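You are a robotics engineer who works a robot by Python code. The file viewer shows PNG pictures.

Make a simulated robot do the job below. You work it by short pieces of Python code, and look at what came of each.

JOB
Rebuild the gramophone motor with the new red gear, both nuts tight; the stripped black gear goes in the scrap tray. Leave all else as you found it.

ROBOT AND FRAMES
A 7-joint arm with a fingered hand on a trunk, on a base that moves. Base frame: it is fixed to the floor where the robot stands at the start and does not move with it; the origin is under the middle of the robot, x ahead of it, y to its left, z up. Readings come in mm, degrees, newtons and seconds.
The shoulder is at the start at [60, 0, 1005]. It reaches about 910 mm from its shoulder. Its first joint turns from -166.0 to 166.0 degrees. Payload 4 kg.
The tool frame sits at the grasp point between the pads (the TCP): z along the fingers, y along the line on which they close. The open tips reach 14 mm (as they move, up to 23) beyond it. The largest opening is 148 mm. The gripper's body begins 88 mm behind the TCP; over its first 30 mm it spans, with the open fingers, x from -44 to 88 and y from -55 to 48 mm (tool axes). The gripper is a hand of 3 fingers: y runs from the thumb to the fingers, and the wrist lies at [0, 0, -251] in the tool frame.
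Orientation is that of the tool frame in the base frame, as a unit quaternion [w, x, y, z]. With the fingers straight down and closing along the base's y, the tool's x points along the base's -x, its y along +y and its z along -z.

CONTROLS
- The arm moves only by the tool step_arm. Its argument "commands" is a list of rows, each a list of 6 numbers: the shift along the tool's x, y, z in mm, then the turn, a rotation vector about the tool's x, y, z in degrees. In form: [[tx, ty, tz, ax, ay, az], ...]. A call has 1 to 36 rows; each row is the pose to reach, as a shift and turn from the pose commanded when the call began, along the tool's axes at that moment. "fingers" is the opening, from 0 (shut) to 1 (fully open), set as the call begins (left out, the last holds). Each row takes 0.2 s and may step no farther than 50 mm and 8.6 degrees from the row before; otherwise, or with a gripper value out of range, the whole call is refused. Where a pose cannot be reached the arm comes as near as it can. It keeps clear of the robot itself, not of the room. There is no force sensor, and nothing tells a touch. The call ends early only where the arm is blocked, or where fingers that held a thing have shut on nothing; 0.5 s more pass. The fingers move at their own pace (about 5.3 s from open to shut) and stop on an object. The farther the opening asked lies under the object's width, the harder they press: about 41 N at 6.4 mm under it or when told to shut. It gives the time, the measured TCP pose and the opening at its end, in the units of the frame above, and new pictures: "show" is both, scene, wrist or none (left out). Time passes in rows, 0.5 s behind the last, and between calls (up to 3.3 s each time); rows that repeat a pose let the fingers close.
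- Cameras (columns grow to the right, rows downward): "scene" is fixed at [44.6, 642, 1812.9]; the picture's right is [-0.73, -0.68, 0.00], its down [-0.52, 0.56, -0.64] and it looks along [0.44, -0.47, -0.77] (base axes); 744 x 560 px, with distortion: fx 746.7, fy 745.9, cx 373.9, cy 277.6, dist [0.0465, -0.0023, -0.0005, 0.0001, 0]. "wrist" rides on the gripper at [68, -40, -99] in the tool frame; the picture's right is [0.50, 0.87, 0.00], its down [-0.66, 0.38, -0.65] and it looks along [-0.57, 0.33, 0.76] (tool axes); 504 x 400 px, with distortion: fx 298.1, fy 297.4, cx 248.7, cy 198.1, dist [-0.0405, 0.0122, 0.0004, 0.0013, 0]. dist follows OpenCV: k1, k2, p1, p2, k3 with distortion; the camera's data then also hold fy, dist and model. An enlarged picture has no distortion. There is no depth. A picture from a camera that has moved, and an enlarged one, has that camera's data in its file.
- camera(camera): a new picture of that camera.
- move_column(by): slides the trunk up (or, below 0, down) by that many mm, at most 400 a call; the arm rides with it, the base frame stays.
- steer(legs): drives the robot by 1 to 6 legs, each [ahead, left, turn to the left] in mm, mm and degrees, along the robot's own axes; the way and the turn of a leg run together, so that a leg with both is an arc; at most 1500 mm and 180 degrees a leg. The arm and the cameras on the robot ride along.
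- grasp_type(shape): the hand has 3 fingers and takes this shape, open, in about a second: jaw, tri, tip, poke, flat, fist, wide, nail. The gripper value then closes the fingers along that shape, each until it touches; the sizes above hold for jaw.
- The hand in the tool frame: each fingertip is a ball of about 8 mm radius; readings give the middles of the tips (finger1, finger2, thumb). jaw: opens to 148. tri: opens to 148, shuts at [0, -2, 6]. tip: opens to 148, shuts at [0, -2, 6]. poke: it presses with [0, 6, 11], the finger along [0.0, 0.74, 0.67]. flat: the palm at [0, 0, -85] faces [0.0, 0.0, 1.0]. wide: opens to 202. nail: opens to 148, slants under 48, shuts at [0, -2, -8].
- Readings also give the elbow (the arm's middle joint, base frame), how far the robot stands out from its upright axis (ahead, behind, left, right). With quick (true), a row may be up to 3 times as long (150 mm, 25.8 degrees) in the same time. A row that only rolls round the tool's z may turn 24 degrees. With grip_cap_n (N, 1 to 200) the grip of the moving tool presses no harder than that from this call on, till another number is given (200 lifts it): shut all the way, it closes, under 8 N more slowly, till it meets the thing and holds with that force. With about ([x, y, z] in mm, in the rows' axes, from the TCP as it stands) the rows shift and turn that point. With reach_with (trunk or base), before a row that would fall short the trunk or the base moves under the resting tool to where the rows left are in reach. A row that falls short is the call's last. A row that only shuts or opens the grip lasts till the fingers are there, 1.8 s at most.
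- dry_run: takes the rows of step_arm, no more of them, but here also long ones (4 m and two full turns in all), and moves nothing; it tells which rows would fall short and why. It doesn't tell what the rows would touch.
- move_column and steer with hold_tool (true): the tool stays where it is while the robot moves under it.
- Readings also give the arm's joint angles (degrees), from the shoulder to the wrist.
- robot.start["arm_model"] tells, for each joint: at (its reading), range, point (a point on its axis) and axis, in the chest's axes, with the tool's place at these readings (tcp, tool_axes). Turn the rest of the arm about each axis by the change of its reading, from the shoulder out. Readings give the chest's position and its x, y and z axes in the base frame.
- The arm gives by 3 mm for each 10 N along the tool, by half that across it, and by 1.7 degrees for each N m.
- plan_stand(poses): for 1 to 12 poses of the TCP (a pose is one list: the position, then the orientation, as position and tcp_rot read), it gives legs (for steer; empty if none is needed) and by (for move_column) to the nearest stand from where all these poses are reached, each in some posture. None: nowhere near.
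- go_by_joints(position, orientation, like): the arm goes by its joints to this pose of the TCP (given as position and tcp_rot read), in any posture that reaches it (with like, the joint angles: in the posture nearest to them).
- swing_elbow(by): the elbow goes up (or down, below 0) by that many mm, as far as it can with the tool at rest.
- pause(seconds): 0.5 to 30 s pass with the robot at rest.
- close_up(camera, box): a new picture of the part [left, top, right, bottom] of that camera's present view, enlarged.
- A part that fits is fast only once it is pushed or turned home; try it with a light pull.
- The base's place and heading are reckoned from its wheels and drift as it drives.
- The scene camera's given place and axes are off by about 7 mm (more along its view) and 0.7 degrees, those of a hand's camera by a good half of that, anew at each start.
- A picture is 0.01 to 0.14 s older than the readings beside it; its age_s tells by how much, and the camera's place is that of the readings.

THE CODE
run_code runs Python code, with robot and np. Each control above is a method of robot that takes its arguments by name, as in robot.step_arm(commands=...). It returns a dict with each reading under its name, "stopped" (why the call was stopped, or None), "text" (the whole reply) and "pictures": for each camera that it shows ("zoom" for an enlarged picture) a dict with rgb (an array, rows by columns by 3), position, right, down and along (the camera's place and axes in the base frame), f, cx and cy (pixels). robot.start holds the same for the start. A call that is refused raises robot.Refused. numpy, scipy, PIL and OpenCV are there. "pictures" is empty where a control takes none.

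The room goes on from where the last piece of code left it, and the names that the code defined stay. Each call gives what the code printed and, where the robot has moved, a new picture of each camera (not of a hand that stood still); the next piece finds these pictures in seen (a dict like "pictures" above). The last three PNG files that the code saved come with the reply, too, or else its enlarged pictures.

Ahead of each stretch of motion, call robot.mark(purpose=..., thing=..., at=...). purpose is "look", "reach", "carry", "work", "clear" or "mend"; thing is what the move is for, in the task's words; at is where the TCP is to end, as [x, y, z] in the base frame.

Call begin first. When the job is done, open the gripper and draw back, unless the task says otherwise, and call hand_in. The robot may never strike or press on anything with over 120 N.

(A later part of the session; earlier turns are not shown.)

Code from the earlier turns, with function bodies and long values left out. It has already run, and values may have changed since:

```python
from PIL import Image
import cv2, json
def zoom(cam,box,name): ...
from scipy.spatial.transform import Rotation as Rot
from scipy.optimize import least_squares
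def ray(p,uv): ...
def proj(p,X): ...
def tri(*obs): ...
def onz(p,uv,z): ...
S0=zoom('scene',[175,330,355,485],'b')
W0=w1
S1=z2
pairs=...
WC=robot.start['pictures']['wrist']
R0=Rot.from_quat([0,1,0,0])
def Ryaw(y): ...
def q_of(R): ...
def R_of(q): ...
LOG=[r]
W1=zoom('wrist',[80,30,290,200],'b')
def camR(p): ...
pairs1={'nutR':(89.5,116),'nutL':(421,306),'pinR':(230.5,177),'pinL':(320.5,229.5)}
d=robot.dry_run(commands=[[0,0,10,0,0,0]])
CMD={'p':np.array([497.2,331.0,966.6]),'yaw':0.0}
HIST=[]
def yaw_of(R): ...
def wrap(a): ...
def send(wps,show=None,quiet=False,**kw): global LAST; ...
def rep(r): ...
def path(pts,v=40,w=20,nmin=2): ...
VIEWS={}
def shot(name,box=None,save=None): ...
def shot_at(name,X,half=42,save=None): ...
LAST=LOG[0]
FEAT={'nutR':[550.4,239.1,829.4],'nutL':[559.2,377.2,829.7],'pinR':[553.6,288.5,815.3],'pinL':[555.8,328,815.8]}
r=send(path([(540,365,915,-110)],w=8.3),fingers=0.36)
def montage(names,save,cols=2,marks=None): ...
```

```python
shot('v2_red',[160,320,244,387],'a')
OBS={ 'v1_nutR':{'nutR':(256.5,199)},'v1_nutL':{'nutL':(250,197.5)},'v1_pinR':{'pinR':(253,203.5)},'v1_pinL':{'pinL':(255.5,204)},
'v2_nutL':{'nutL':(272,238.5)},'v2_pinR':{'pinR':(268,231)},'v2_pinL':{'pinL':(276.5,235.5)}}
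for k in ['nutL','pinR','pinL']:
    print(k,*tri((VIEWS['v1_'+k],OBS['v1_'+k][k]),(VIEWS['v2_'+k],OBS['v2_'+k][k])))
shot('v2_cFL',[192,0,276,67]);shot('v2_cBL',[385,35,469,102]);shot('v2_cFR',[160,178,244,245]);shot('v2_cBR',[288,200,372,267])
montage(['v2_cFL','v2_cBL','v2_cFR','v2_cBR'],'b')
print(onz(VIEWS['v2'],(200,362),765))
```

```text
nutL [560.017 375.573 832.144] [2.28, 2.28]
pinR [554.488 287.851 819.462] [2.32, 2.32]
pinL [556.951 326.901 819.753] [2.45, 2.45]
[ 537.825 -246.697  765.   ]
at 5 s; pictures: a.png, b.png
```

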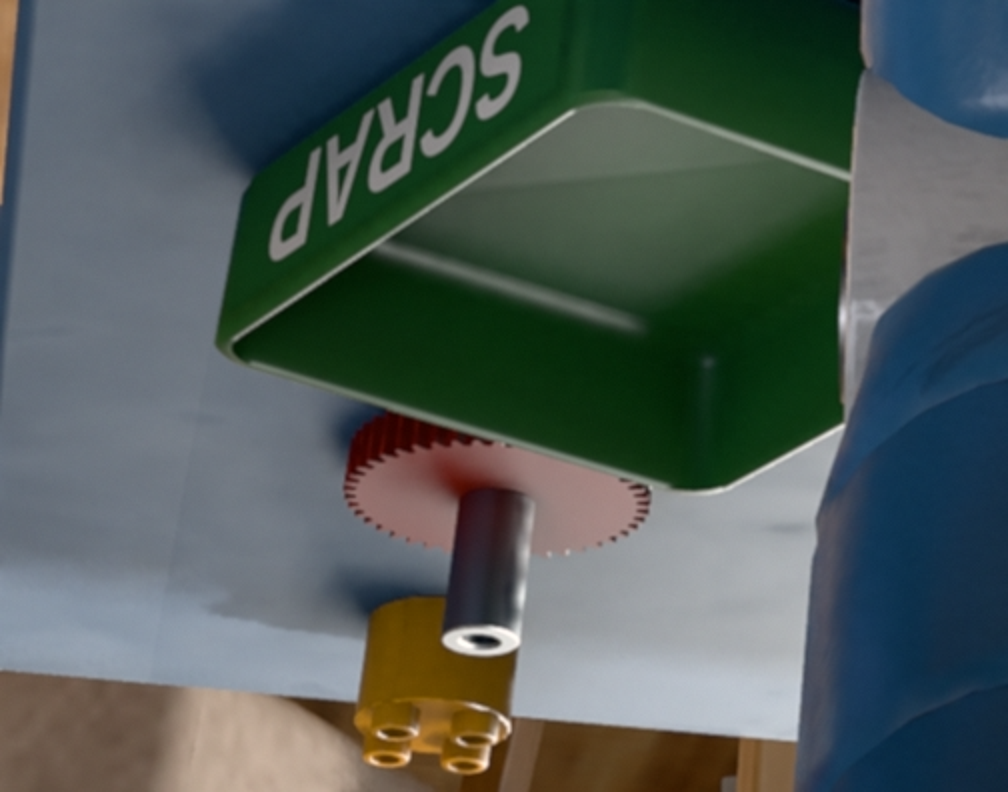

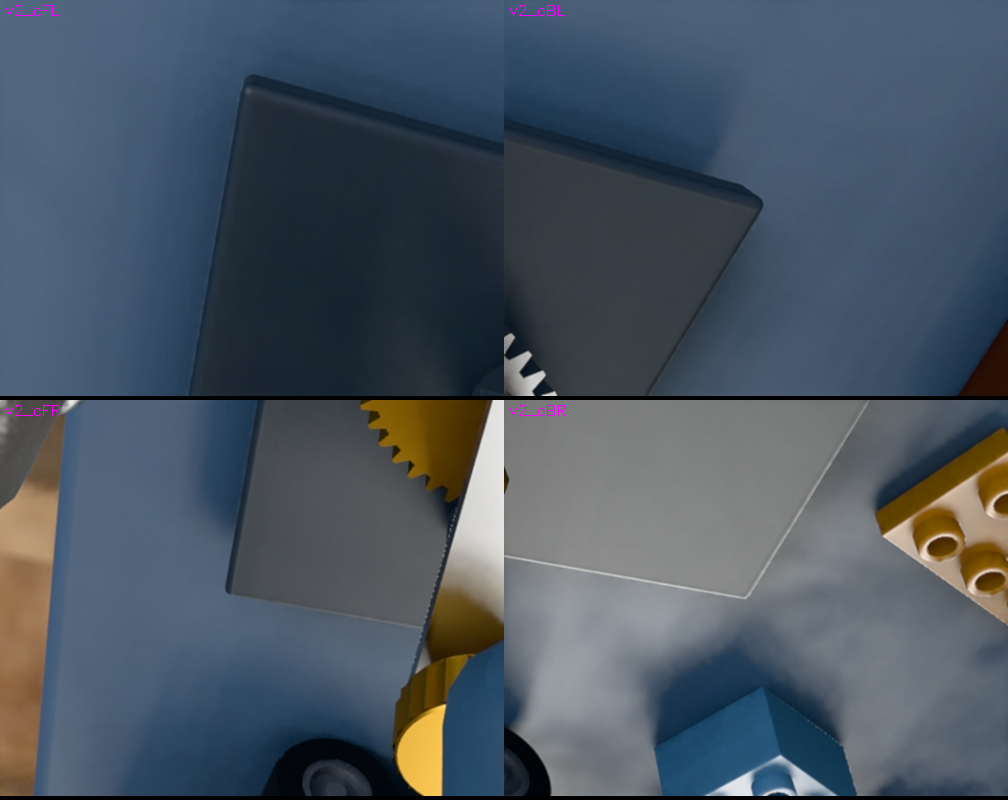

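```python
OBS.update({'v2_cFL':{'cFL':(246,88)},'v2_cBL':{'cBL':(258,205)},'v2_cFR':{'cFR':(231,194)},'v2_cBR':{'cBR':(243,198)}})
robot.mark(purpose='reach',thing='left nut',at=[560,376,868])
r=send(path([(560,376,868,-222)],w=8.3),fingers=0.28)
FEAT.update({'nutL':[560,375.6,832],'pinR':[554.5,287.9,819.5],'pinL':[557,326.9,819.7],'nutR':[551.3,238.5,832]})
for k in ['cFL','cBL','cFR','cBR']: FEAT[k]=onz(VIEWS['v2_'+k],OBS['v2_'+k][k],772)
shot('v3',save='a')
for k in FEAT: shot_at('v3_'+k,FEAT[k],half=50 if k=='nutL' else 42)
montage(['v3_'+k for k in list(FEAT)[:4]],'b');montage(['v3_'+k for k in list(FEAT)[4:]],'c')
```

```text
t 8.4 cmd [560. 376. 868.] -222.0 err [-1.1  1.4  1.7] rot [0.06 0.47 0.16] gap 40.7 tips [[24.9, 13.4, 6.4], [-24.9, 13.5, 6.6], [0.4, -28.1, 6.3]] q [-47.6, 21.9, -20.0, 110.6, 10.0, 49.4, 154.3] chest z 1003.8
at 8 s; pictures: scene, wrist, a.png, b.png, c.png
```

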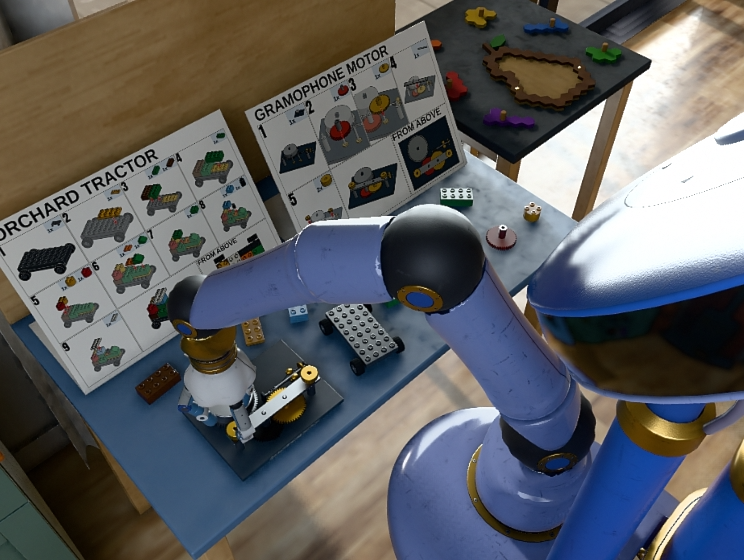

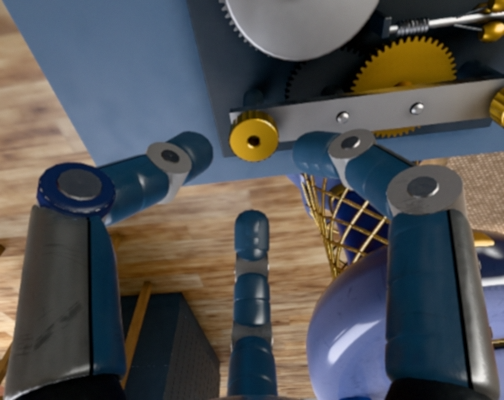

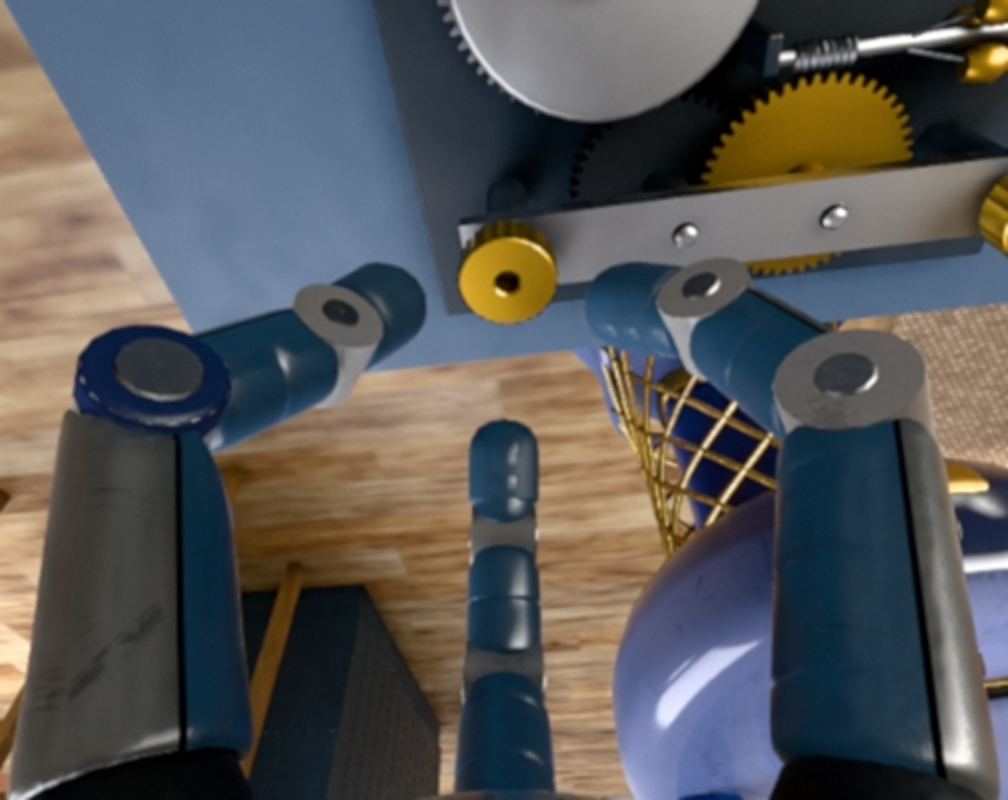

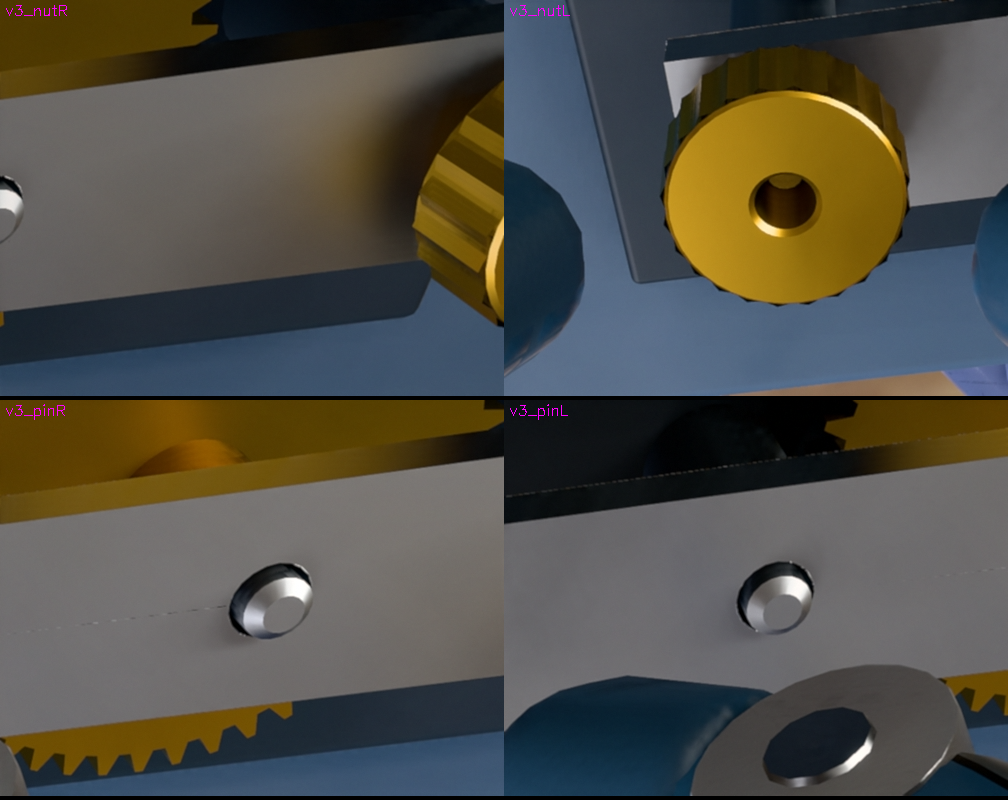

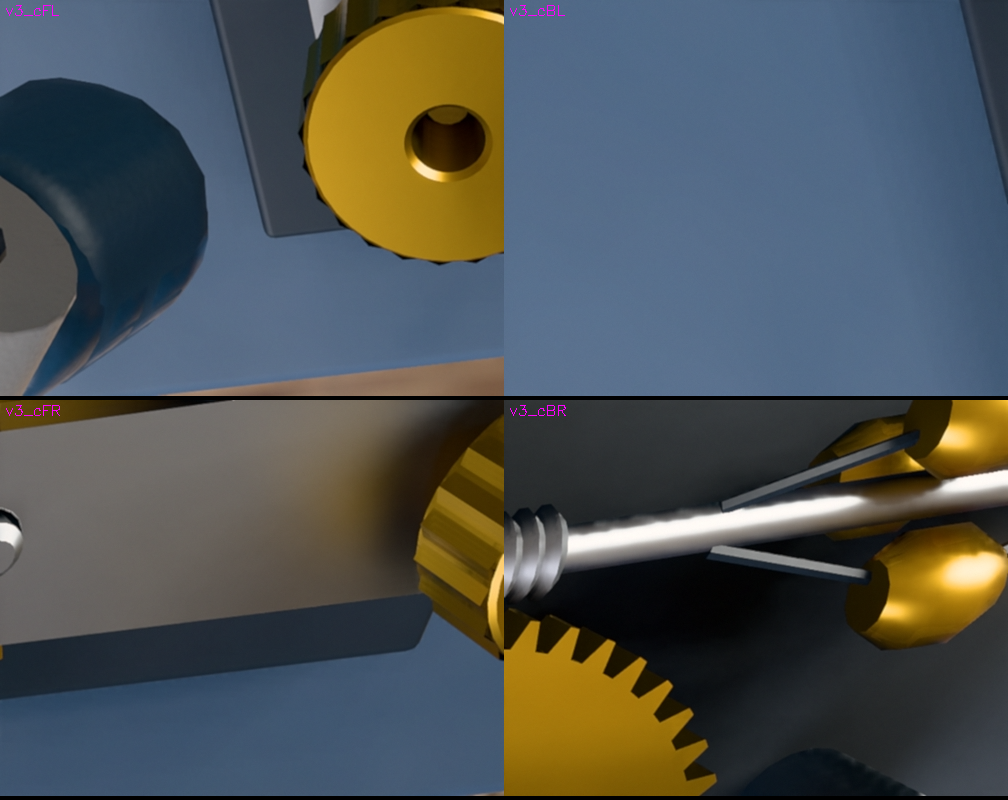

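```python
SR=zoom('scene',[470,195,550,260],'a')
OBS.update({'v3_nutL':{'nutL':(281.5,205)},'v3_pinR':{'pinR':(283.5,213.5)},'v3_pinL':{'pinL':(275.5,212)},'v3_cFL':{'cFL':(270,235)},'v3_cFR':{'cFR':(414,249)}})
OBS['v1']={'cFL':(302,113.5),'cBL':(225.5,204),'cBR':(75,133.5)}
def nominal_mount():
    seen_={}
    for n,p in VIEWS.items(): seen_[n.split('_')[0]]=p
    ts=[];Rs=[]
    for p in seen_.values():
        R=R_of(p['read'][1]);ts.append(R.inv().apply(p['position']-p['read'][0]));Rs.append((R.inv()*Rot.from_matrix(camR(p))).as_quat())
    return np.array(ts),Rot.from_quat(Rs)
ts,Rs=nominal_mount();print(ts);print(Rs.mean().as_matrix());print((Rs*Rs.mean().inv()).as_rotvec(degrees=True))
```

```text
[[ 69.777 -38.757 -98.223]
 [ 67.968 -39.303 -97.458]
 [ 69.807 -38.062 -98.355]]
[[ 0.499 -0.656 -0.566]
 [ 0.867  0.378  0.326]
 [ 0.    -0.653  0.757]]
[[-0.056  0.047  0.032]
 [ 0.011 -0.092 -0.028]
 [ 0.045  0.045 -0.004]]
at 8 s; pictures: a.png
```

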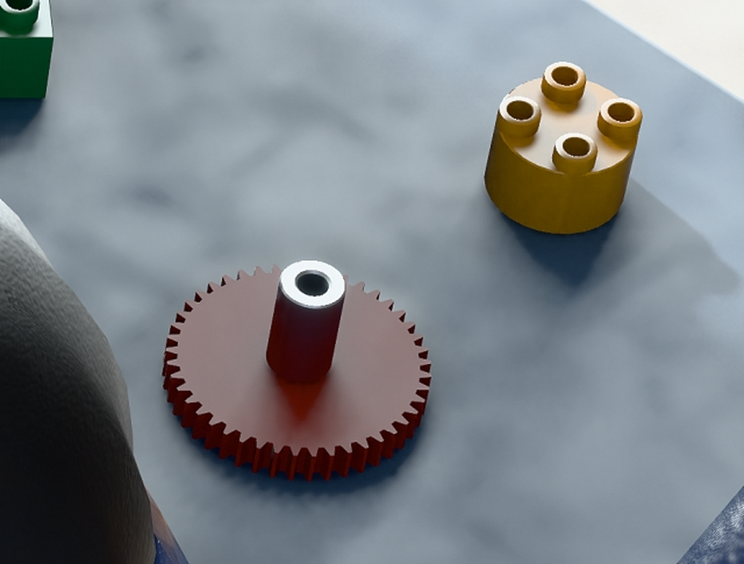

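```python
MT0=np.array([68.4,-39.5,-98.8]);MR0=Rs.mean()
def view_prior(p):
    Rr=R_of(p['read'][1]);Rc=Rot.from_matrix(camR(p))*MR0.inv()
    R=Rot.from_quat([Rr.as_quat(),Rc.as_quat()]).mean()
    pc=p['position']-Rc.apply(MT0)
    return p['cmd'][0],p['read'][0],pc,R
for n in ['v1','v2','v3']:
    a,b,c,R=view_prior(VIEWS[n]);print(n,b-a,c-a,(R*Ryaw(VIEWS[n]['cmd'][1]).inv()).as_rotvec(degrees=True))
def mkcam(p,pos,R,mt,mR):
    q=dict(p);M=(R*mR).as_matrix();q['position']=pos+R.apply(mt);q['right'],q['down'],q['along']=M[:,0],M[:,1],M[:,2];return q
CAL={}
def BA(OBS,extra=None,verbose=True):
    vs=sorted({n.split('_')[0] for n in OBS});fs=sorted({k for o in OBS.values() for k in o})
    pri={v:view_prior(next(VIEWS[n] for n in OBS if n.split('_')[0]==v)) for v in vs}
    x0=np.r_[np.zeros(9),np.zeros(6*len(vs)),np.concatenate([FEAT[k] for k in fs])]
    def un(x):
        mt=MT0+x[:3];mR=Rot.from_rotvec(x[3:6],degrees=True)*MR0;off=x[6:9]
        P={v:(pri[v][0]+x[9+6*i:12+6*i],Rot.from_rotvec(x[12+6*i:15+6*i],degrees=True)*pri[v][3]) for i,v in enumerate(vs)}
        F={k:x[9+6*len(vs)+3*i:12+6*len(vs)+3*i] for i,k in enumerate(fs)}
        return mt,mR,off,P,F
    def f(x,det=False):
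        mt,mR,off,P,F=un(x);res=[x[:3]/3,x[3:6]/0.35,off/3]
        for i,v in enumerate(vs):
            res+=[x[9+6*i:12+6*i]/0.4,(P[v][0]+off-pri[v][1])/0.8,(P[v][0]+off-pri[v][2])/0.6,x[12+6*i:15+6*i]/0.08]
        for n,o in OBS.items():
            c=mkcam(VIEWS[n],*P[n.split('_')[0]],mt,mR)
            for k,uv in o.items():
                e=proj(c,F[k])-np.array(uv[:2]);s=uv[2] if len(uv)>2 else (1.0 if not k.startswith('c') else (3 if '_' in n else 1))
                res.append(e/s)
                if det and np.abs(e/s).max()>1.5: print('  res',n,k,e)
        if extra: res.append(extra(F,mt,mR))
        return np.concatenate(res)
    s=least_squares(f,x0);mt,mR,off,P,F=un(s.x);sd=np.sqrt(np.diag(np.linalg.pinv(s.jac.T@s.jac)))
    CAL.update(mt=mt,mR=mR,off=off,P=P,F=F)
    if verbose:
        f(s.x,True);print('cost',s.cost,'mount',s.x[:6],'sd',sd[:6],'off',off)
        for i,v in enumerate(vs): print(v,s.x[9+6*i:15+6*i])
        for i,k in enumerate(fs): print(k,F[k],sd[9+6*len(vs)+3*i:12+6*len(vs)+3*i])
    return F
def ex(F,mt,mR):
    return np.array([F['nutL'][2]-F['nutR'][2],F['pinL'][2]-F['pinR'][2],(F['cFL'][2]-F['cFR'][2])/4,(F['cFL'][2]-F['cBL'][2])/4,(F['cFL'][2]-F['cBR'][2])/4])/0.1
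F=BA(OBS,ex)
```

```text
v1 [ 0.7 -0.3  0.5] [-0.739  0.497 -0.097] [-0.087  0.024  0.099]
v2 [-0.2  1.3  1.8] [-0.201  0.693  0.559] [ 0.053  0.087 -0.19 ]
v3 [-1.1  1.4  1.7] [-0.907 -0.608  1.167] [0.059 0.437 0.166]
cost 15.49823266530849 mount [ 2.015 -2.49  -0.036  0.175 -0.32  -0.129] sd [0.859 0.757 2.999 0.145 0.14  0.303] off [-0.459  0.406  0.816]
v1 [ 0.253  0.079 -0.083  0.042 -0.045  0.022]
v2 [-0.16   0.257 -0.15   0.021  0.043 -0.016]
v3 [-0.101 -0.328  0.248 -0.014 -0.017  0.003]
cBL [675.646 396.312 770.891] [1.109 0.93  3.487]
cBR [663.579 199.693 771.024] [1.405 1.465 3.481]
cFL [518.433 406.292 770.98 ] [0.554 0.493 3.463]
cFR [506.183 209.709 771.127] [0.976 1.213 3.477]
nutL [560.443 374.661 828.082] [0.314 0.314 3.235]
nutR [551.916 235.508 828.082] [0.744 0.788 3.237]
pinL [557.289 325.159 816.02 ] [0.335 0.37  3.255]
pinR [554.86  285.264 816.007] [0.479 0.573 3.254]
at 8 s; pictures: none, as the robot has not moved
```

```python
def toolcam(p,mt=None,mR=None): return mkcam(p,np.zeros(3),Rot.identity(),CAL['mt'] if mt is None else mt,CAL['mR'] if mR is None else mR)
def sphere_outline(c,X,r,n=60):
    d=np.array(X)-c['position'];D=np.linalg.norm(d);d/=D
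    a=np.cross(d,[0,0,1.]);a/=np.linalg.norm(a);b=np.cross(d,a)
    t=np.linspace(0,2*np.pi,n,endpoint=False)[:,None]
    return proj(c,np.array(X)-d*r*r/D+r*np.sqrt(1-r*r/D/D)*(np.cos(t)*a+np.sin(t)*b))
def draw(im,uv,col=(0,255,0)):
    for u,v in np.atleast_2d(uv):
        if 0<=u<im.shape[1] and 0<=v<im.shape[0]: cv2.circle(im,(int(round(u)),int(round(v))),1,col,-1)
def tile(ims,save,cols=2):
    rows=(len(ims)+cols-1)//cols;M=np.zeros((rows*400,cols*504,3),np.uint8)
    for i,im in enumerate(ims): M[(i//cols)*400:(i//cols)*400+im.shape[0],(i%cols)*504:(i%cols)*504+im.shape[1]]=im
    Image.fromarray(M).save(save+'.png')
ims=[]
for i,t in enumerate(LAST['fingertips']):
    u,v=proj(toolcam(VIEWS['v3']),t);p=shot('v3_tip%d'%i,[u-42,v-33,u+42,v+33]);im=p['rgb'].copy();draw(im,sphere_outline(toolcam(p),t,8));ims.append(im)
for n in ['v1','v2']:
    p=VIEWS[n];im=p['rgb'].copy()
    for t in p['tips']: draw(im,sphere_outline(toolcam(p),t,8,24))
    ims.append(im)
tile(ims,'a',3)
```

```text
at 8 s; pictures: a.png
```

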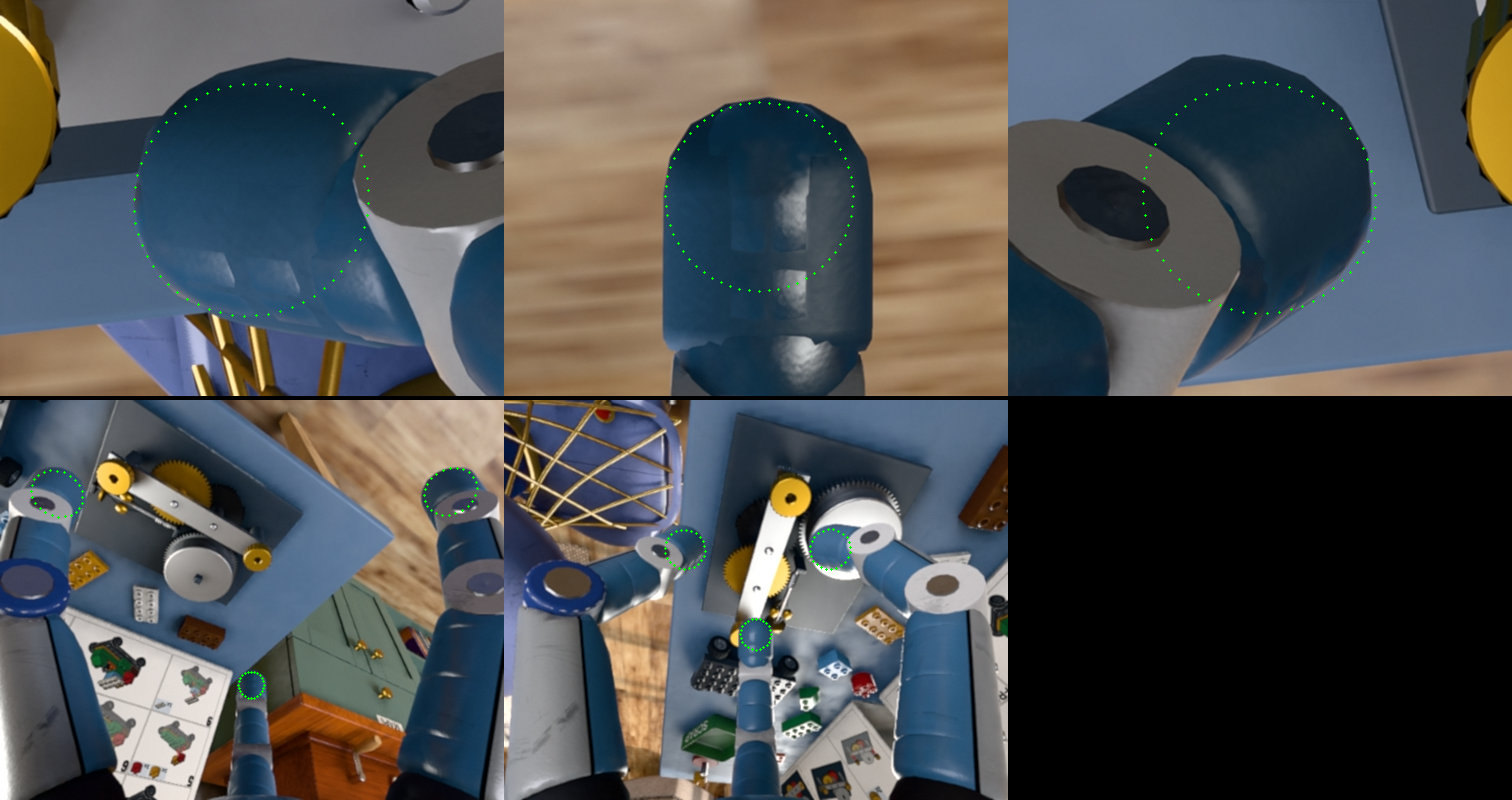

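```python
def cam(n):
    p=VIEWS[n];v=n.split('_')[0]
    if v in CAL['P']: pos,R=CAL['P'][v]
    else:
        a,b,c,R=view_prior(p);w=np.array([1/0.4**2,1/0.8**2,1/0.6**2]);pos=(w[0]*a+w[1]*(b-CAL['off'])+w[2]*(c-CAL['off']))/w.sum()
    return mkcam(p,pos,R,CAL['mt'],CAL['mR'])
print('bridge BL top',tri((cam('v2_nutL'),(387,108)),(cam('v3_nutL'),(160,62))))
print('bridge BL bot',tri((cam('v2_nutL'),(379,89)),(cam('v3_nutL'),(163,39))))
print('bridge FL top',tri((cam('v2_nutL'),(198,61)),(cam('v1_nutL'),(342,133))))
print('stud top',tri((cam('v2_nutL'),(267,216)),(cam('v3_nutL'),(282,174))))
def circ(c,r,n=48):
    t=np.linspace(0,2*np.pi,n,endpoint=False);return np.array(c)+r*np.c_[np.cos(t),np.sin(t),0*t]
for n,a,b in [('v3_nutL',(158,200),(406,200)),('v3_nutL',(162,200),(401,200)),('v3_nutL',(250,203),(312,203)),('v2_nutL',(150,228),(394,228))]:
    print(n,np.linalg.norm(onz(cam(n),a,828)-onz(cam(n),b,828)))
print('hole',np.linalg.norm(onz(cam('v2_pinL'),(249,224),814)-onz(cam('v2_pinL'),(302,224),814)),'pin',np.linalg.norm(onz(cam('v2_pinL'),(254,231),814)-onz(cam('v2_pinL'),(300,231),814)))
print('drum key',tri((cam('v1'),(198.5,179.5)),(S0,(235,228))))
for uv in [(228,12),(252,48),(295,60),(340,48),(372,12)]: print(onz(cam('v3'),uv,810))
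for uv in [(165,175),(198,147),(233,175),(200,201)]: print(onz(cam('v1'),uv,810))
```

```text
bridge BL top (array([572.142, 385.81 , 813.258]), [0.04, 0.04])
bridge BL bot (array([572.039, 385.846, 807.152]), [0.02, 0.02])
bridge FL top (array([550.315, 386.837, 812.7  ]), [0.05, 0.05])
stud top (array([560.456, 374.547, 821.52 ]), [0.06, 0.06])
v3_nutL 26.465953213860427
v3_nutL 25.505592071619926
v3_nutL 6.626665836359267
v2_nutL 26.394333459548093
hole 7.048952366181703 pin 6.136572172871062
drum key (array([643.227, 344.303, 783.459]), [1.06, 1.06])
[619.075 375.008 810.   ]
[601.706 367.33  810.   ]
[591.868 347.406 810.   ]
[593.167 325.281 810.   ]
[606.012 310.738 810.   ]
[636.649 305.359 810.   ]
[586.961 321.9   810.   ]
[599.841 368.208 810.   ]
[651.741 353.054 810.   ]
at 8 s; pictures: none, as the robot has not moved
```

```python
NL=np.array([560.45,374.65]);NR=np.array([551.9,235.5])
robot.mark(purpose='reach',thing='left nut',at=[560.5,374.7,829.5])
r=send(path([(*NL,829.5,-222)],v=16,w=8),fingers=0.235)
shot('v4');p=shot_at('v4_nutL',[*NL,828],half=60,save='a')
print(proj(cam('v4_nutL'),[*NL,828])*2+0.5)
```

```text
t 9.7 cmd [560.45 374.65 829.5 ] -222.0 err [ 1.   1.  -0.4] rot [-0.02  0.25  0.31] gap 33.9 tips [[21.1, 13.0, 5.7], [-22.0, 12.3, 5.9], [-0.5, -25.1, 5.7]] q [-46.3, 26.1, -18.8, 112.4, 12.1, 43.6, 152.3] chest z 1003.8
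[528.716 438.691]
at 10 s; pictures: scene, wrist, a.png
```

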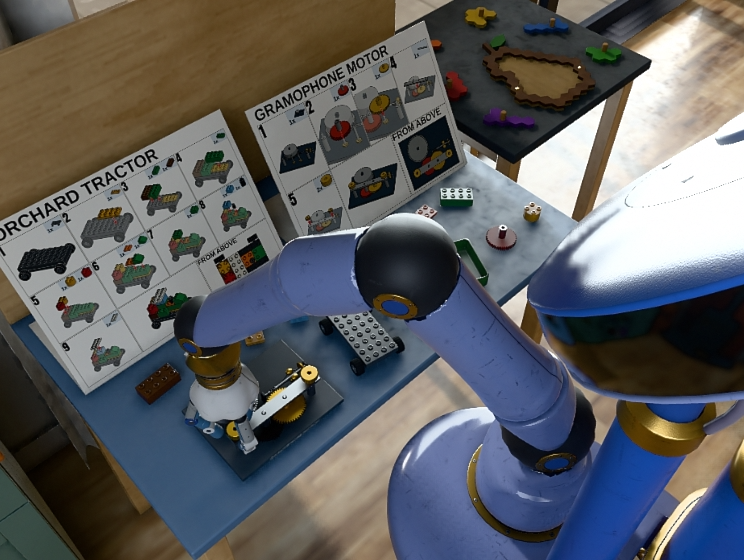

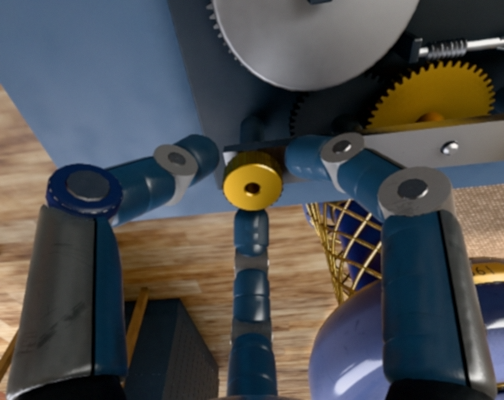

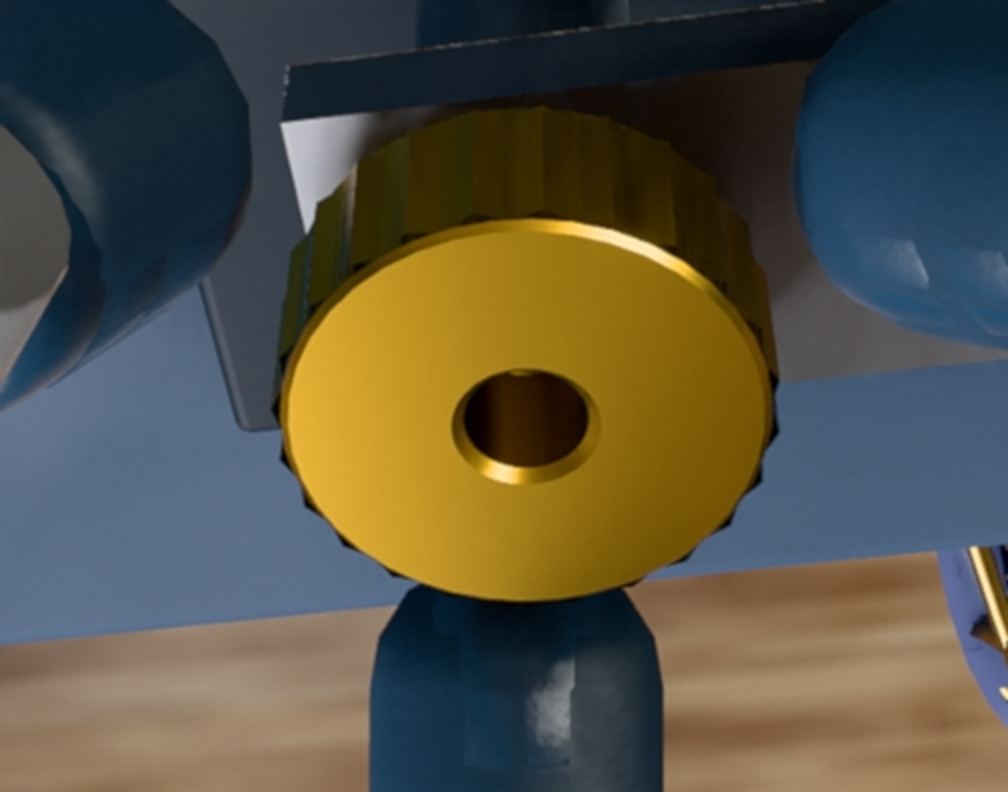

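```python
OBS['v4_nutL']={'nutL':(262.7,212.2),'bBL':(140,61.2),'cFL':(121,214.5)}
OBS['v3_nutL']['bBL']=(160,62,1.5);OBS['v2_nutL']['bBL']=(387,108,1.5);FEAT['bBL']=[572.1,385.8,813.2]
shot_at('v4_pinL',CAL['F']['pinL']);shot_at('v4_pinR',CAL['F']['pinR'])
NB=[190,135,314,233]
def here(): return (*CMD['p'],CMD['yaw'])
robot.mark(purpose='work',thing='unscrew the left nut',at=[560.5,374.7,831])
r=send([here()],fingers=0.0,grip_cap_n=30)
shot('g1_nut',NB)
r=send(path([(*NL,830.2,-122)],w=8.3))
shot('v5');shot('v5_nut',NB)
montage(['g1_nut','v5_nut','v4_pinL','v4_pinR'],'a')
```

```text
t 11.0 cmd [560.45 374.65 829.5 ] -222.0 err [0.2 0.8 0. ] rot [0.19 0.17 0.16] gap 21.9 tips [[14.9, 8.9, 5.0], [-14.9, 8.9, 5.5], [0.1, -16.2, 5.0]] q [-46.3, 26.1, -18.8, 112.5, 12.2, 43.4, 152.2] chest z 1003.7
t 14.5 cmd [560.45 374.65 830.2 ] -122.0 err [-0.4  0.8  0.2] rot [-0.06  0.1   0.25] gap 21.9 tips [[14.9, 8.9, 5.0], [-14.9, 8.9, 5.5], [0.1, -16.2, 5.0]] q [-28.3, 24.9, 3.2, 112.7, -2.0, 42.5, 64.6] chest z 1003.7
at 15 s; pictures: scene, wrist, a.png
```

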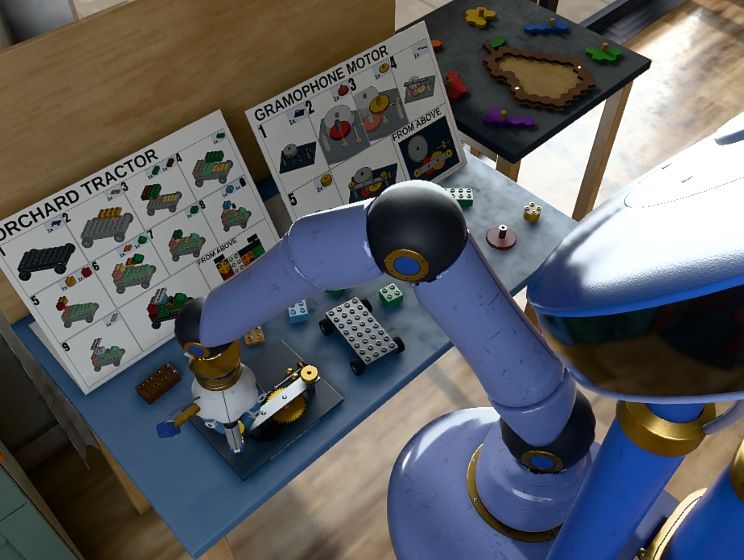

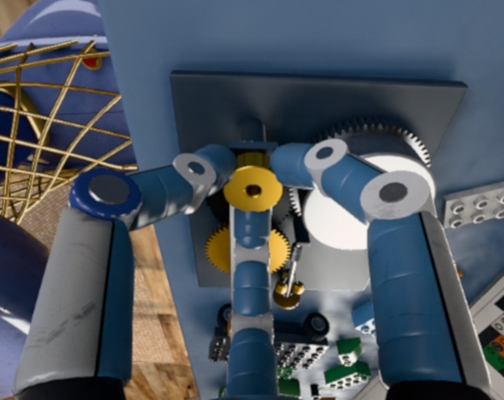

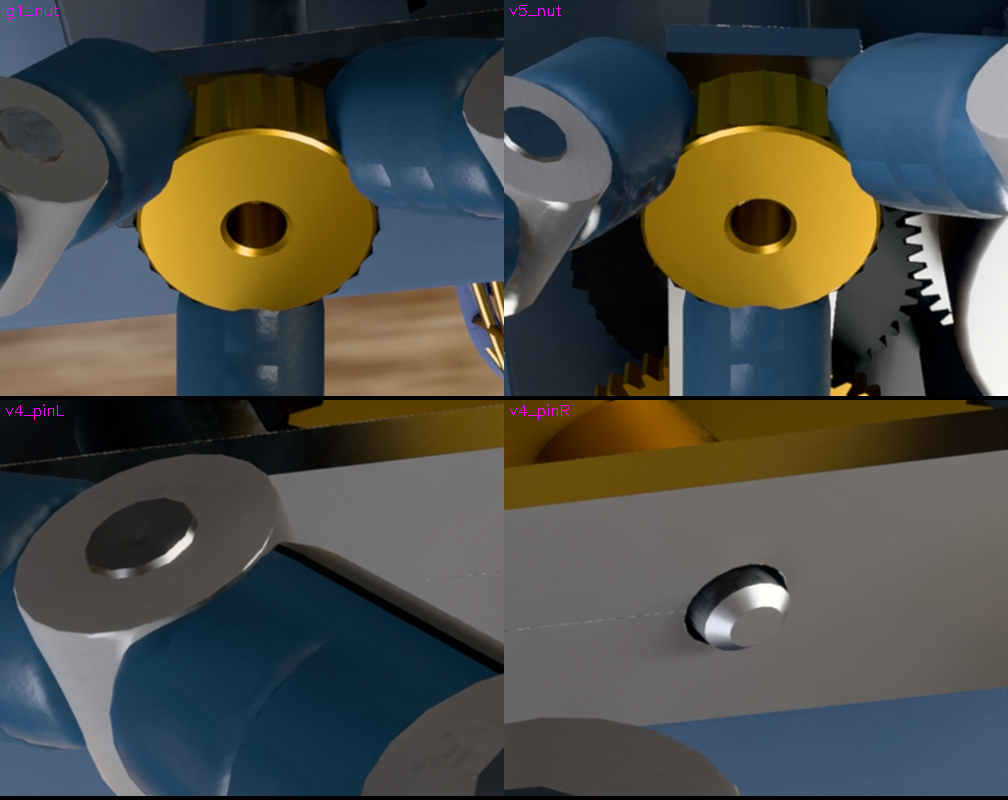

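```python
OBS['v4_pinR']={'pinR':(252.5,226.5)}
for k in ['cFL','cBL','cFR','cBR']: shot_at('v5_'+k,CAL['F'][k])
def onaxis(c,uv,xy):
    o,d=ray(c,uv);t=(np.array(xy)-o[:2])@d[:2]/(d[:2]@d[:2]);return o+t*d
print(onaxis(cam('g1_nut'),(256,229),NL),onaxis(cam('v5_nut'),(256.3,227),NL))
r=send(path([(*NL,831.8,88)],w=15),quick=True)
shot('v6');shot('v6_nut',NB)
for k in ['pinL','pinR','cFL','cBL']: shot_at('v6_'+k,CAL['F'][k])
montage(['v5_'+k for k in ['cFL','cBL','cFR','cBR']],'a');montage(['v6_'+k for k in ['nut','pinL','pinR','cFL','cBL']],'b',3)
```

```text
[560.438 374.59  828.832] [560.878 374.643 830.193]
t 18.0 cmd [560.45 374.65 831.8 ] 88.0 err [ 0.3  1.1 -0.7] rot [-0.24  0.09 -0.11] gap 21.6 tips [[14.9, 8.9, 5.0], [-14.9, 8.9, 5.5], [0.1, -16.2, 5.0]] q [8.5, 34.3, 50.0, 112.6, -34.9, 49.6, -117.4] chest z 1003.7
at 18 s; pictures: scene, wrist, a.png, b.png
```

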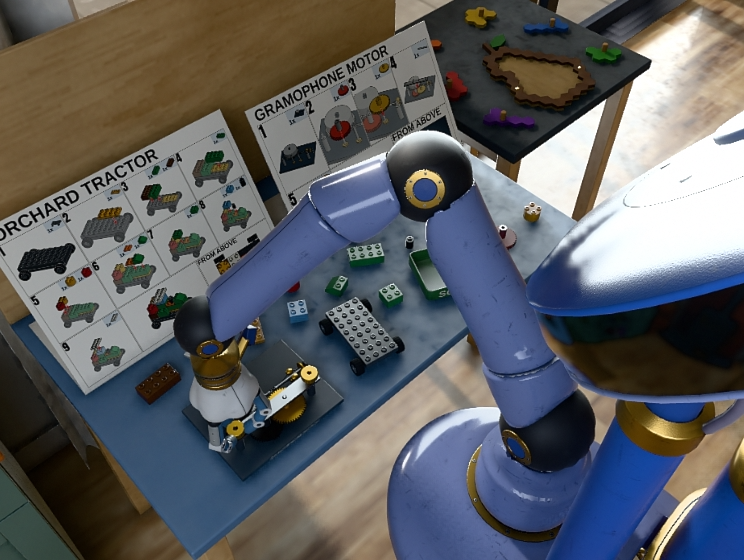

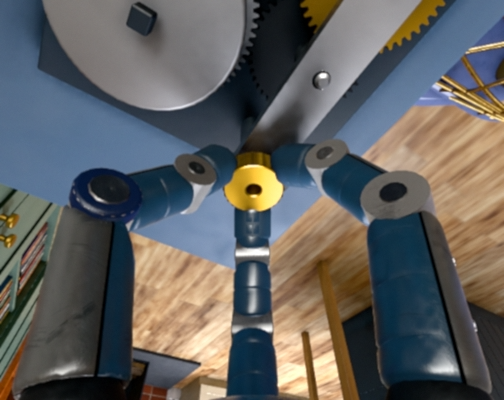

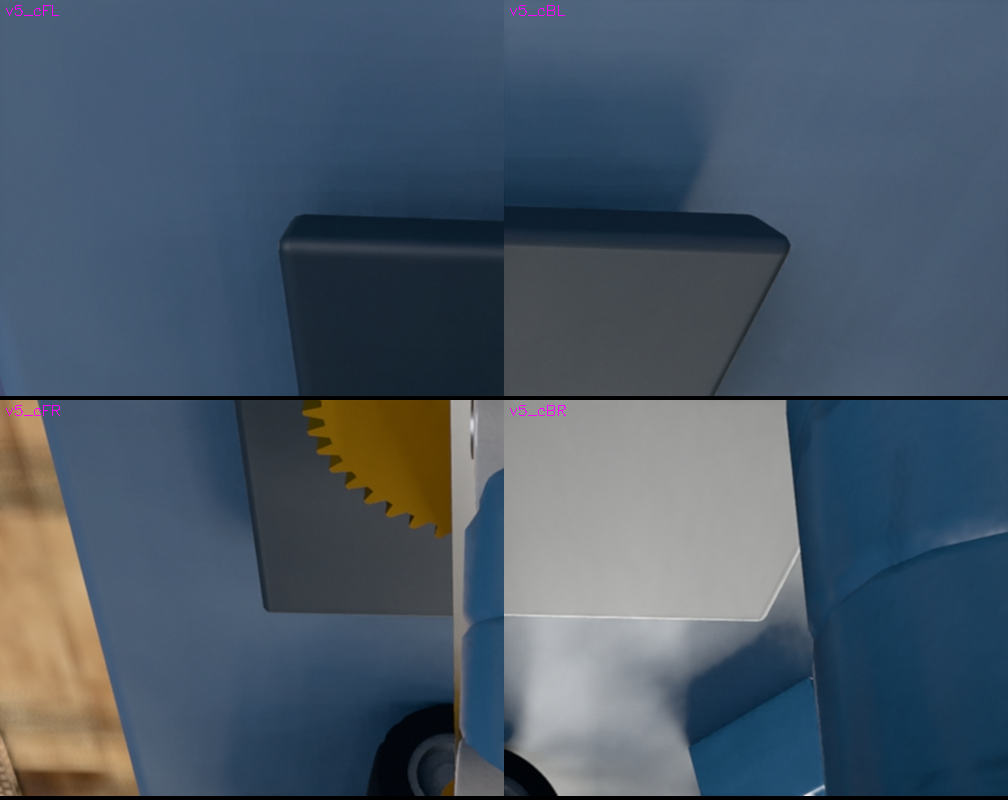

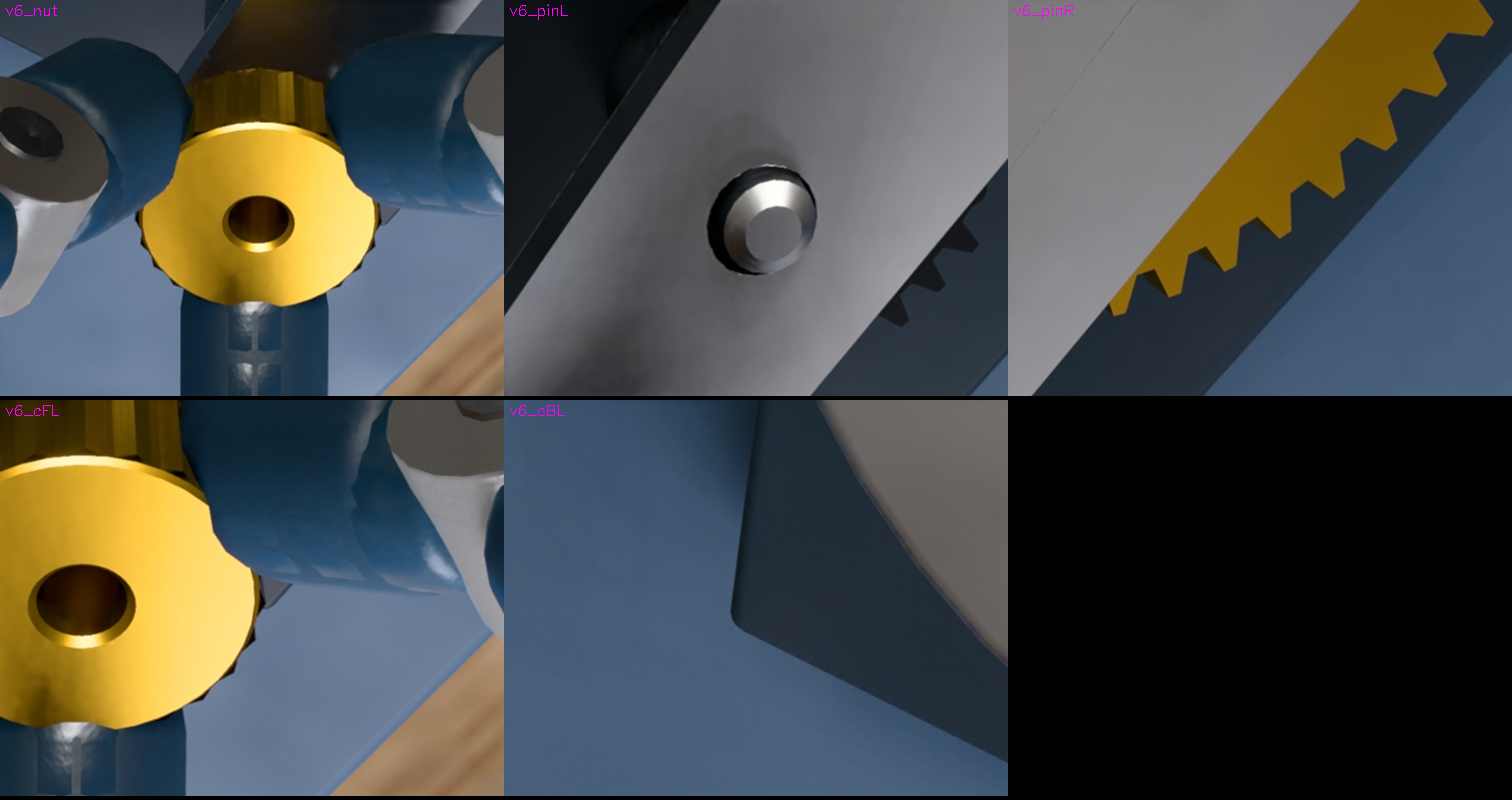

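```python
OBS.update({'v5_cFL':{'cFL':(283,248)},'v5_cBL':{'cBL':(283,250)},'v5_cFR':{'cFR':(267,211)},'v5_cBR':{'cBR':(258,220)},
'v6_pinL':{'pinL':(269.5,233)},'v6_cBL':{'cBL':(234,224)}})
F=BA(OBS,ex)
NL=F['nutL'][:2].copy()
print(onaxis(cam('g1_nut'),(256,229),NL),onaxis(cam('v5_nut'),(256.3,227),NL),onaxis(cam('v6_nut'),(258.5,223.3),NL))
print([onaxis(toolcam(VIEWS[n]),uv,(0,0)) for n,uv in [('v4_nutL',(262.7,212.2)),('g1_nut',(256,229)),('v5_nut',(256.3,227)),('v6_nut',(258.5,223.3))]])
S2=zoom('scene',[215,355,330,450],'a')
```

```text
res v1 cBL [0.771 1.677]
cost 35.08865668801852 mount [ 2.515 -2.71   0.039  0.1   -0.375 -0.001] sd [0.527 0.52  2.993 0.098 0.1   0.264] off [0.015 0.304 0.225]
v1 [ 0.074  0.085  0.15   0.03  -0.055  0.031]
v2 [-0.263  0.213  0.125  0.001  0.021 -0.025]
v3 [-0.252 -0.352  0.449 -0.025  0.002 -0.019]
v4 [-0.084 -0.067  0.353 -0.006  0.014  0.025]
v5 [-0.031  0.161 -0.256  0.044  0.016 -0.008]
v6 [ 0.556 -0.035 -0.817 -0.001 -0.009 -0.002]
bBL [572.212 385.797 813.175] [0.264 0.261 3.07 ]
cBL [675.444 396.184 771.852] [0.639 0.651 3.122]
cBR [663.143 199.371 771.83 ] [1.018 1.141 3.14 ]
cFL [518.6   406.287 771.763] [0.381 0.334 3.122]
cFR [505.957 209.946 771.935] [0.861 0.828 3.139]
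nutL [560.449 374.606 827.944] [0.217 0.215 3.054]
nutR [551.579 235.225 827.944] [0.667 0.483 3.056]
pinL [557.138 325.017 816.031] [0.273 0.261 3.061]
pinR [554.602 285.067 816.027] [0.421 0.376 3.06 ]
[560.457 374.644 828.897] [560.582 374.604 829.152] [560.518 374.644 829.49 ]
[array([-0.004, -0.007,  2.104]), array([0.068, 0.114, 0.21 ]), array([0.086, 0.143, 0.546]), array([0.211, 0.351, 1.168])]
at 18 s; pictures: a.png
```

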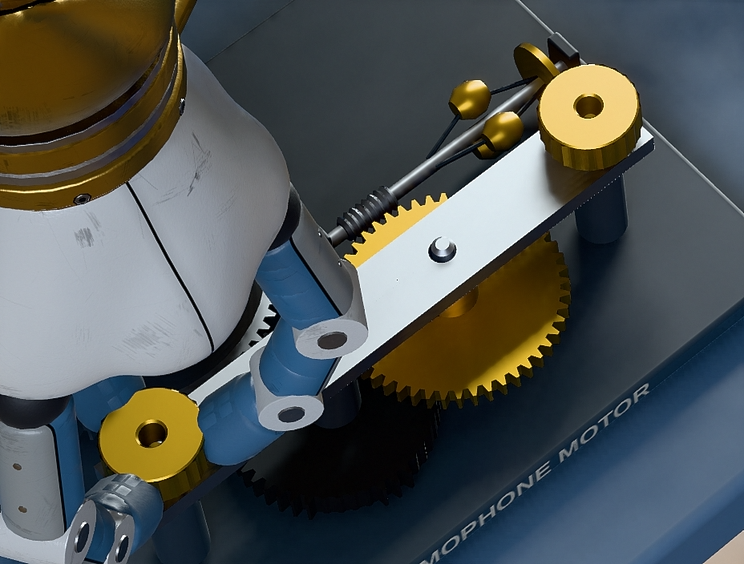

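```python
def crop(p,c,h=40,s=6):
    im=p['rgb'][int(c[1])-h:int(c[1])+h,int(c[0])-h:int(c[0])+h];return cv2.resize(im,None,fx=s,fy=s,interpolation=cv2.INTER_CUBIC)
def shift(pa,pb,c,h=20,m=14,s=8):
    a=crop(pa,c,h,s);b=crop(pb,c,h+m,s)
    R=cv2.matchTemplate(b,a,cv2.TM_CCOEFF_NORMED);_,mx,_,l=cv2.minMaxLoc(R);return np.array(l)/s-m,round(mx,3)
X=onz(S1,(152,436),828);upL=proj(S1,X+[0,0,1])-proj(S1,X);X=onz(S1,(589,106),828);upR=proj(S1,X+[0,0,1])-proj(S1,X);print(upL,upR)
print(shift(S1,S2,(152,436)),shift(S1,S2,(589,106)),shift(S1,S2,(150,484),14))
Image.fromarray(np.hstack([crop(S1,(155,445),70,4),crop(S2,(155,445),70,4)])).save('a.png')
```

```text
[-0.573 -1.976] [-0.254 -2.088]
(array([-0.5  , -1.625]), 0.958) (array([0., 0.]), 0.996) (array([ 4.75, -2.5 ]), 0.808)
at 18 s; pictures: a.png
```

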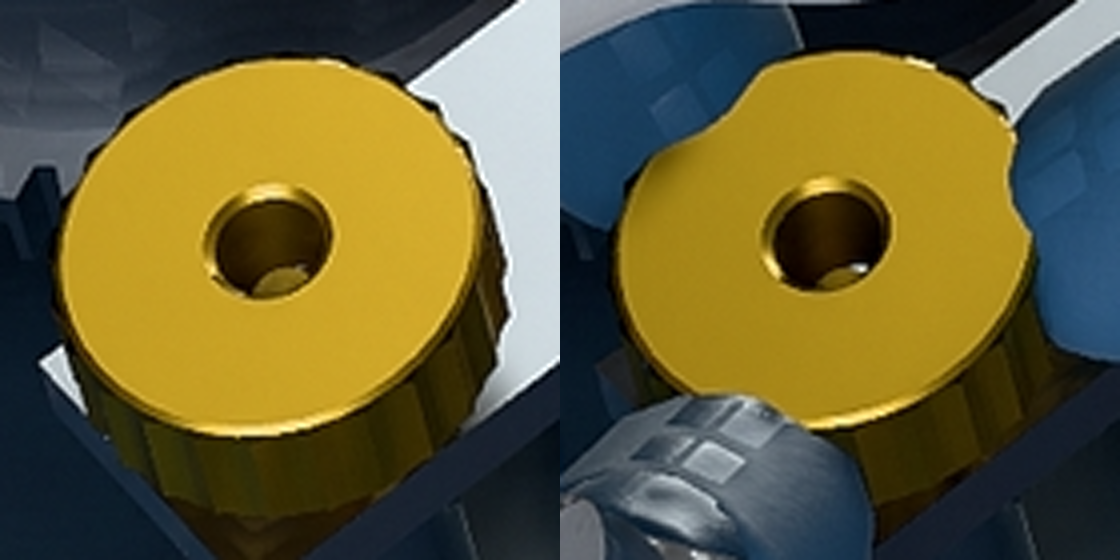

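```python
def roll_rows(y1,p1=None,w=23.,first=True):
    y0=CMD['yaw'];D=abs(y1-y0);sg=np.sign(y1-y0)
    ramp=[x for x in (8.,16.) if x<w]
    n=max(0,int(np.ceil((D-2*sum(ramp))/w)));st=np.array(ramp+[w]*n+ramp[::-1]);st*=D/st.sum()
    ys=y0+sg*np.cumsum(st);p1=CMD['p'] if p1 is None else np.array(p1,float)
    return [(*(p1 if (first or i==len(ys)-1) else CMD['p']),y) for i,y in enumerate(ys)]
SB=[215,355,330,450]
def nut_rise(which,save=None):
    S=robot.close_up(camera='scene',box=SB)['pictures']['zoom']
    c,up=((152,436),upL) if which=='L' else ((589,106),upR)
    d,m=shift(S1,S,c,m=30)
    if save: Image.fromarray(S['rgb']).save(save+'.png')
    h=d@up/(up@up);print('nut',which,'rise',round(h,2),'side px',np.round(d-h*up,2),'match',m);return h
def unscrew(xy,ztop,y0,y1,pull=0.8):
    send([here()]+roll_rows(y0,(*xy,ztop+1.5),first=False),fingers=0.22)
    send([here()],fingers=0.0,quiet=True)
    send(roll_rows(y1,(*xy,ztop+1.5+pull),first=False))
robot.mark(purpose='work',thing='unscrew the left nut',at=[560.5,374.6,831])
unscrew(NL,828.8,-222,108)
turnL=310+330
h=nut_rise('L','a');print('expected',turnL/360)
shot('v7');shot('v7_nut',NB,save='b')
```

```text
t 23.4 cmd [560.449 374.606 830.3  ] -222.0 err [-0.   0.5  1.7] rot [0.19 0.17 0.31] gap 32.0 tips [[21.4, 11.6, 6.3], [-21.3, 12.4, 6.2], [0.0, -24.0, 6.1]] q [-48.4, 26.1, -21.3, 112.7, 13.7, 43.6, 150.8] chest z 1003.8
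t 28.9 cmd [560.449 374.606 831.1  ] 108.0 err [0.3 0.8 1.2] rot [-0.12  0.23  0.39] gap 22.2 tips [[13.5, 9.2, 5.0], [-14.9, 9.2, 5.0], [-0.9, -17.4, 5.2]] q [12.0, 36.7, 55.0, 112.4, -38.7, 51.7, -134.9] chest z 1003.3
nut L rise 1.75 side px [ 0.13 -0.04] match 0.63
expected 1.7777777777777777
at 29 s; pictures: scene, wrist, a.png, b.png
```

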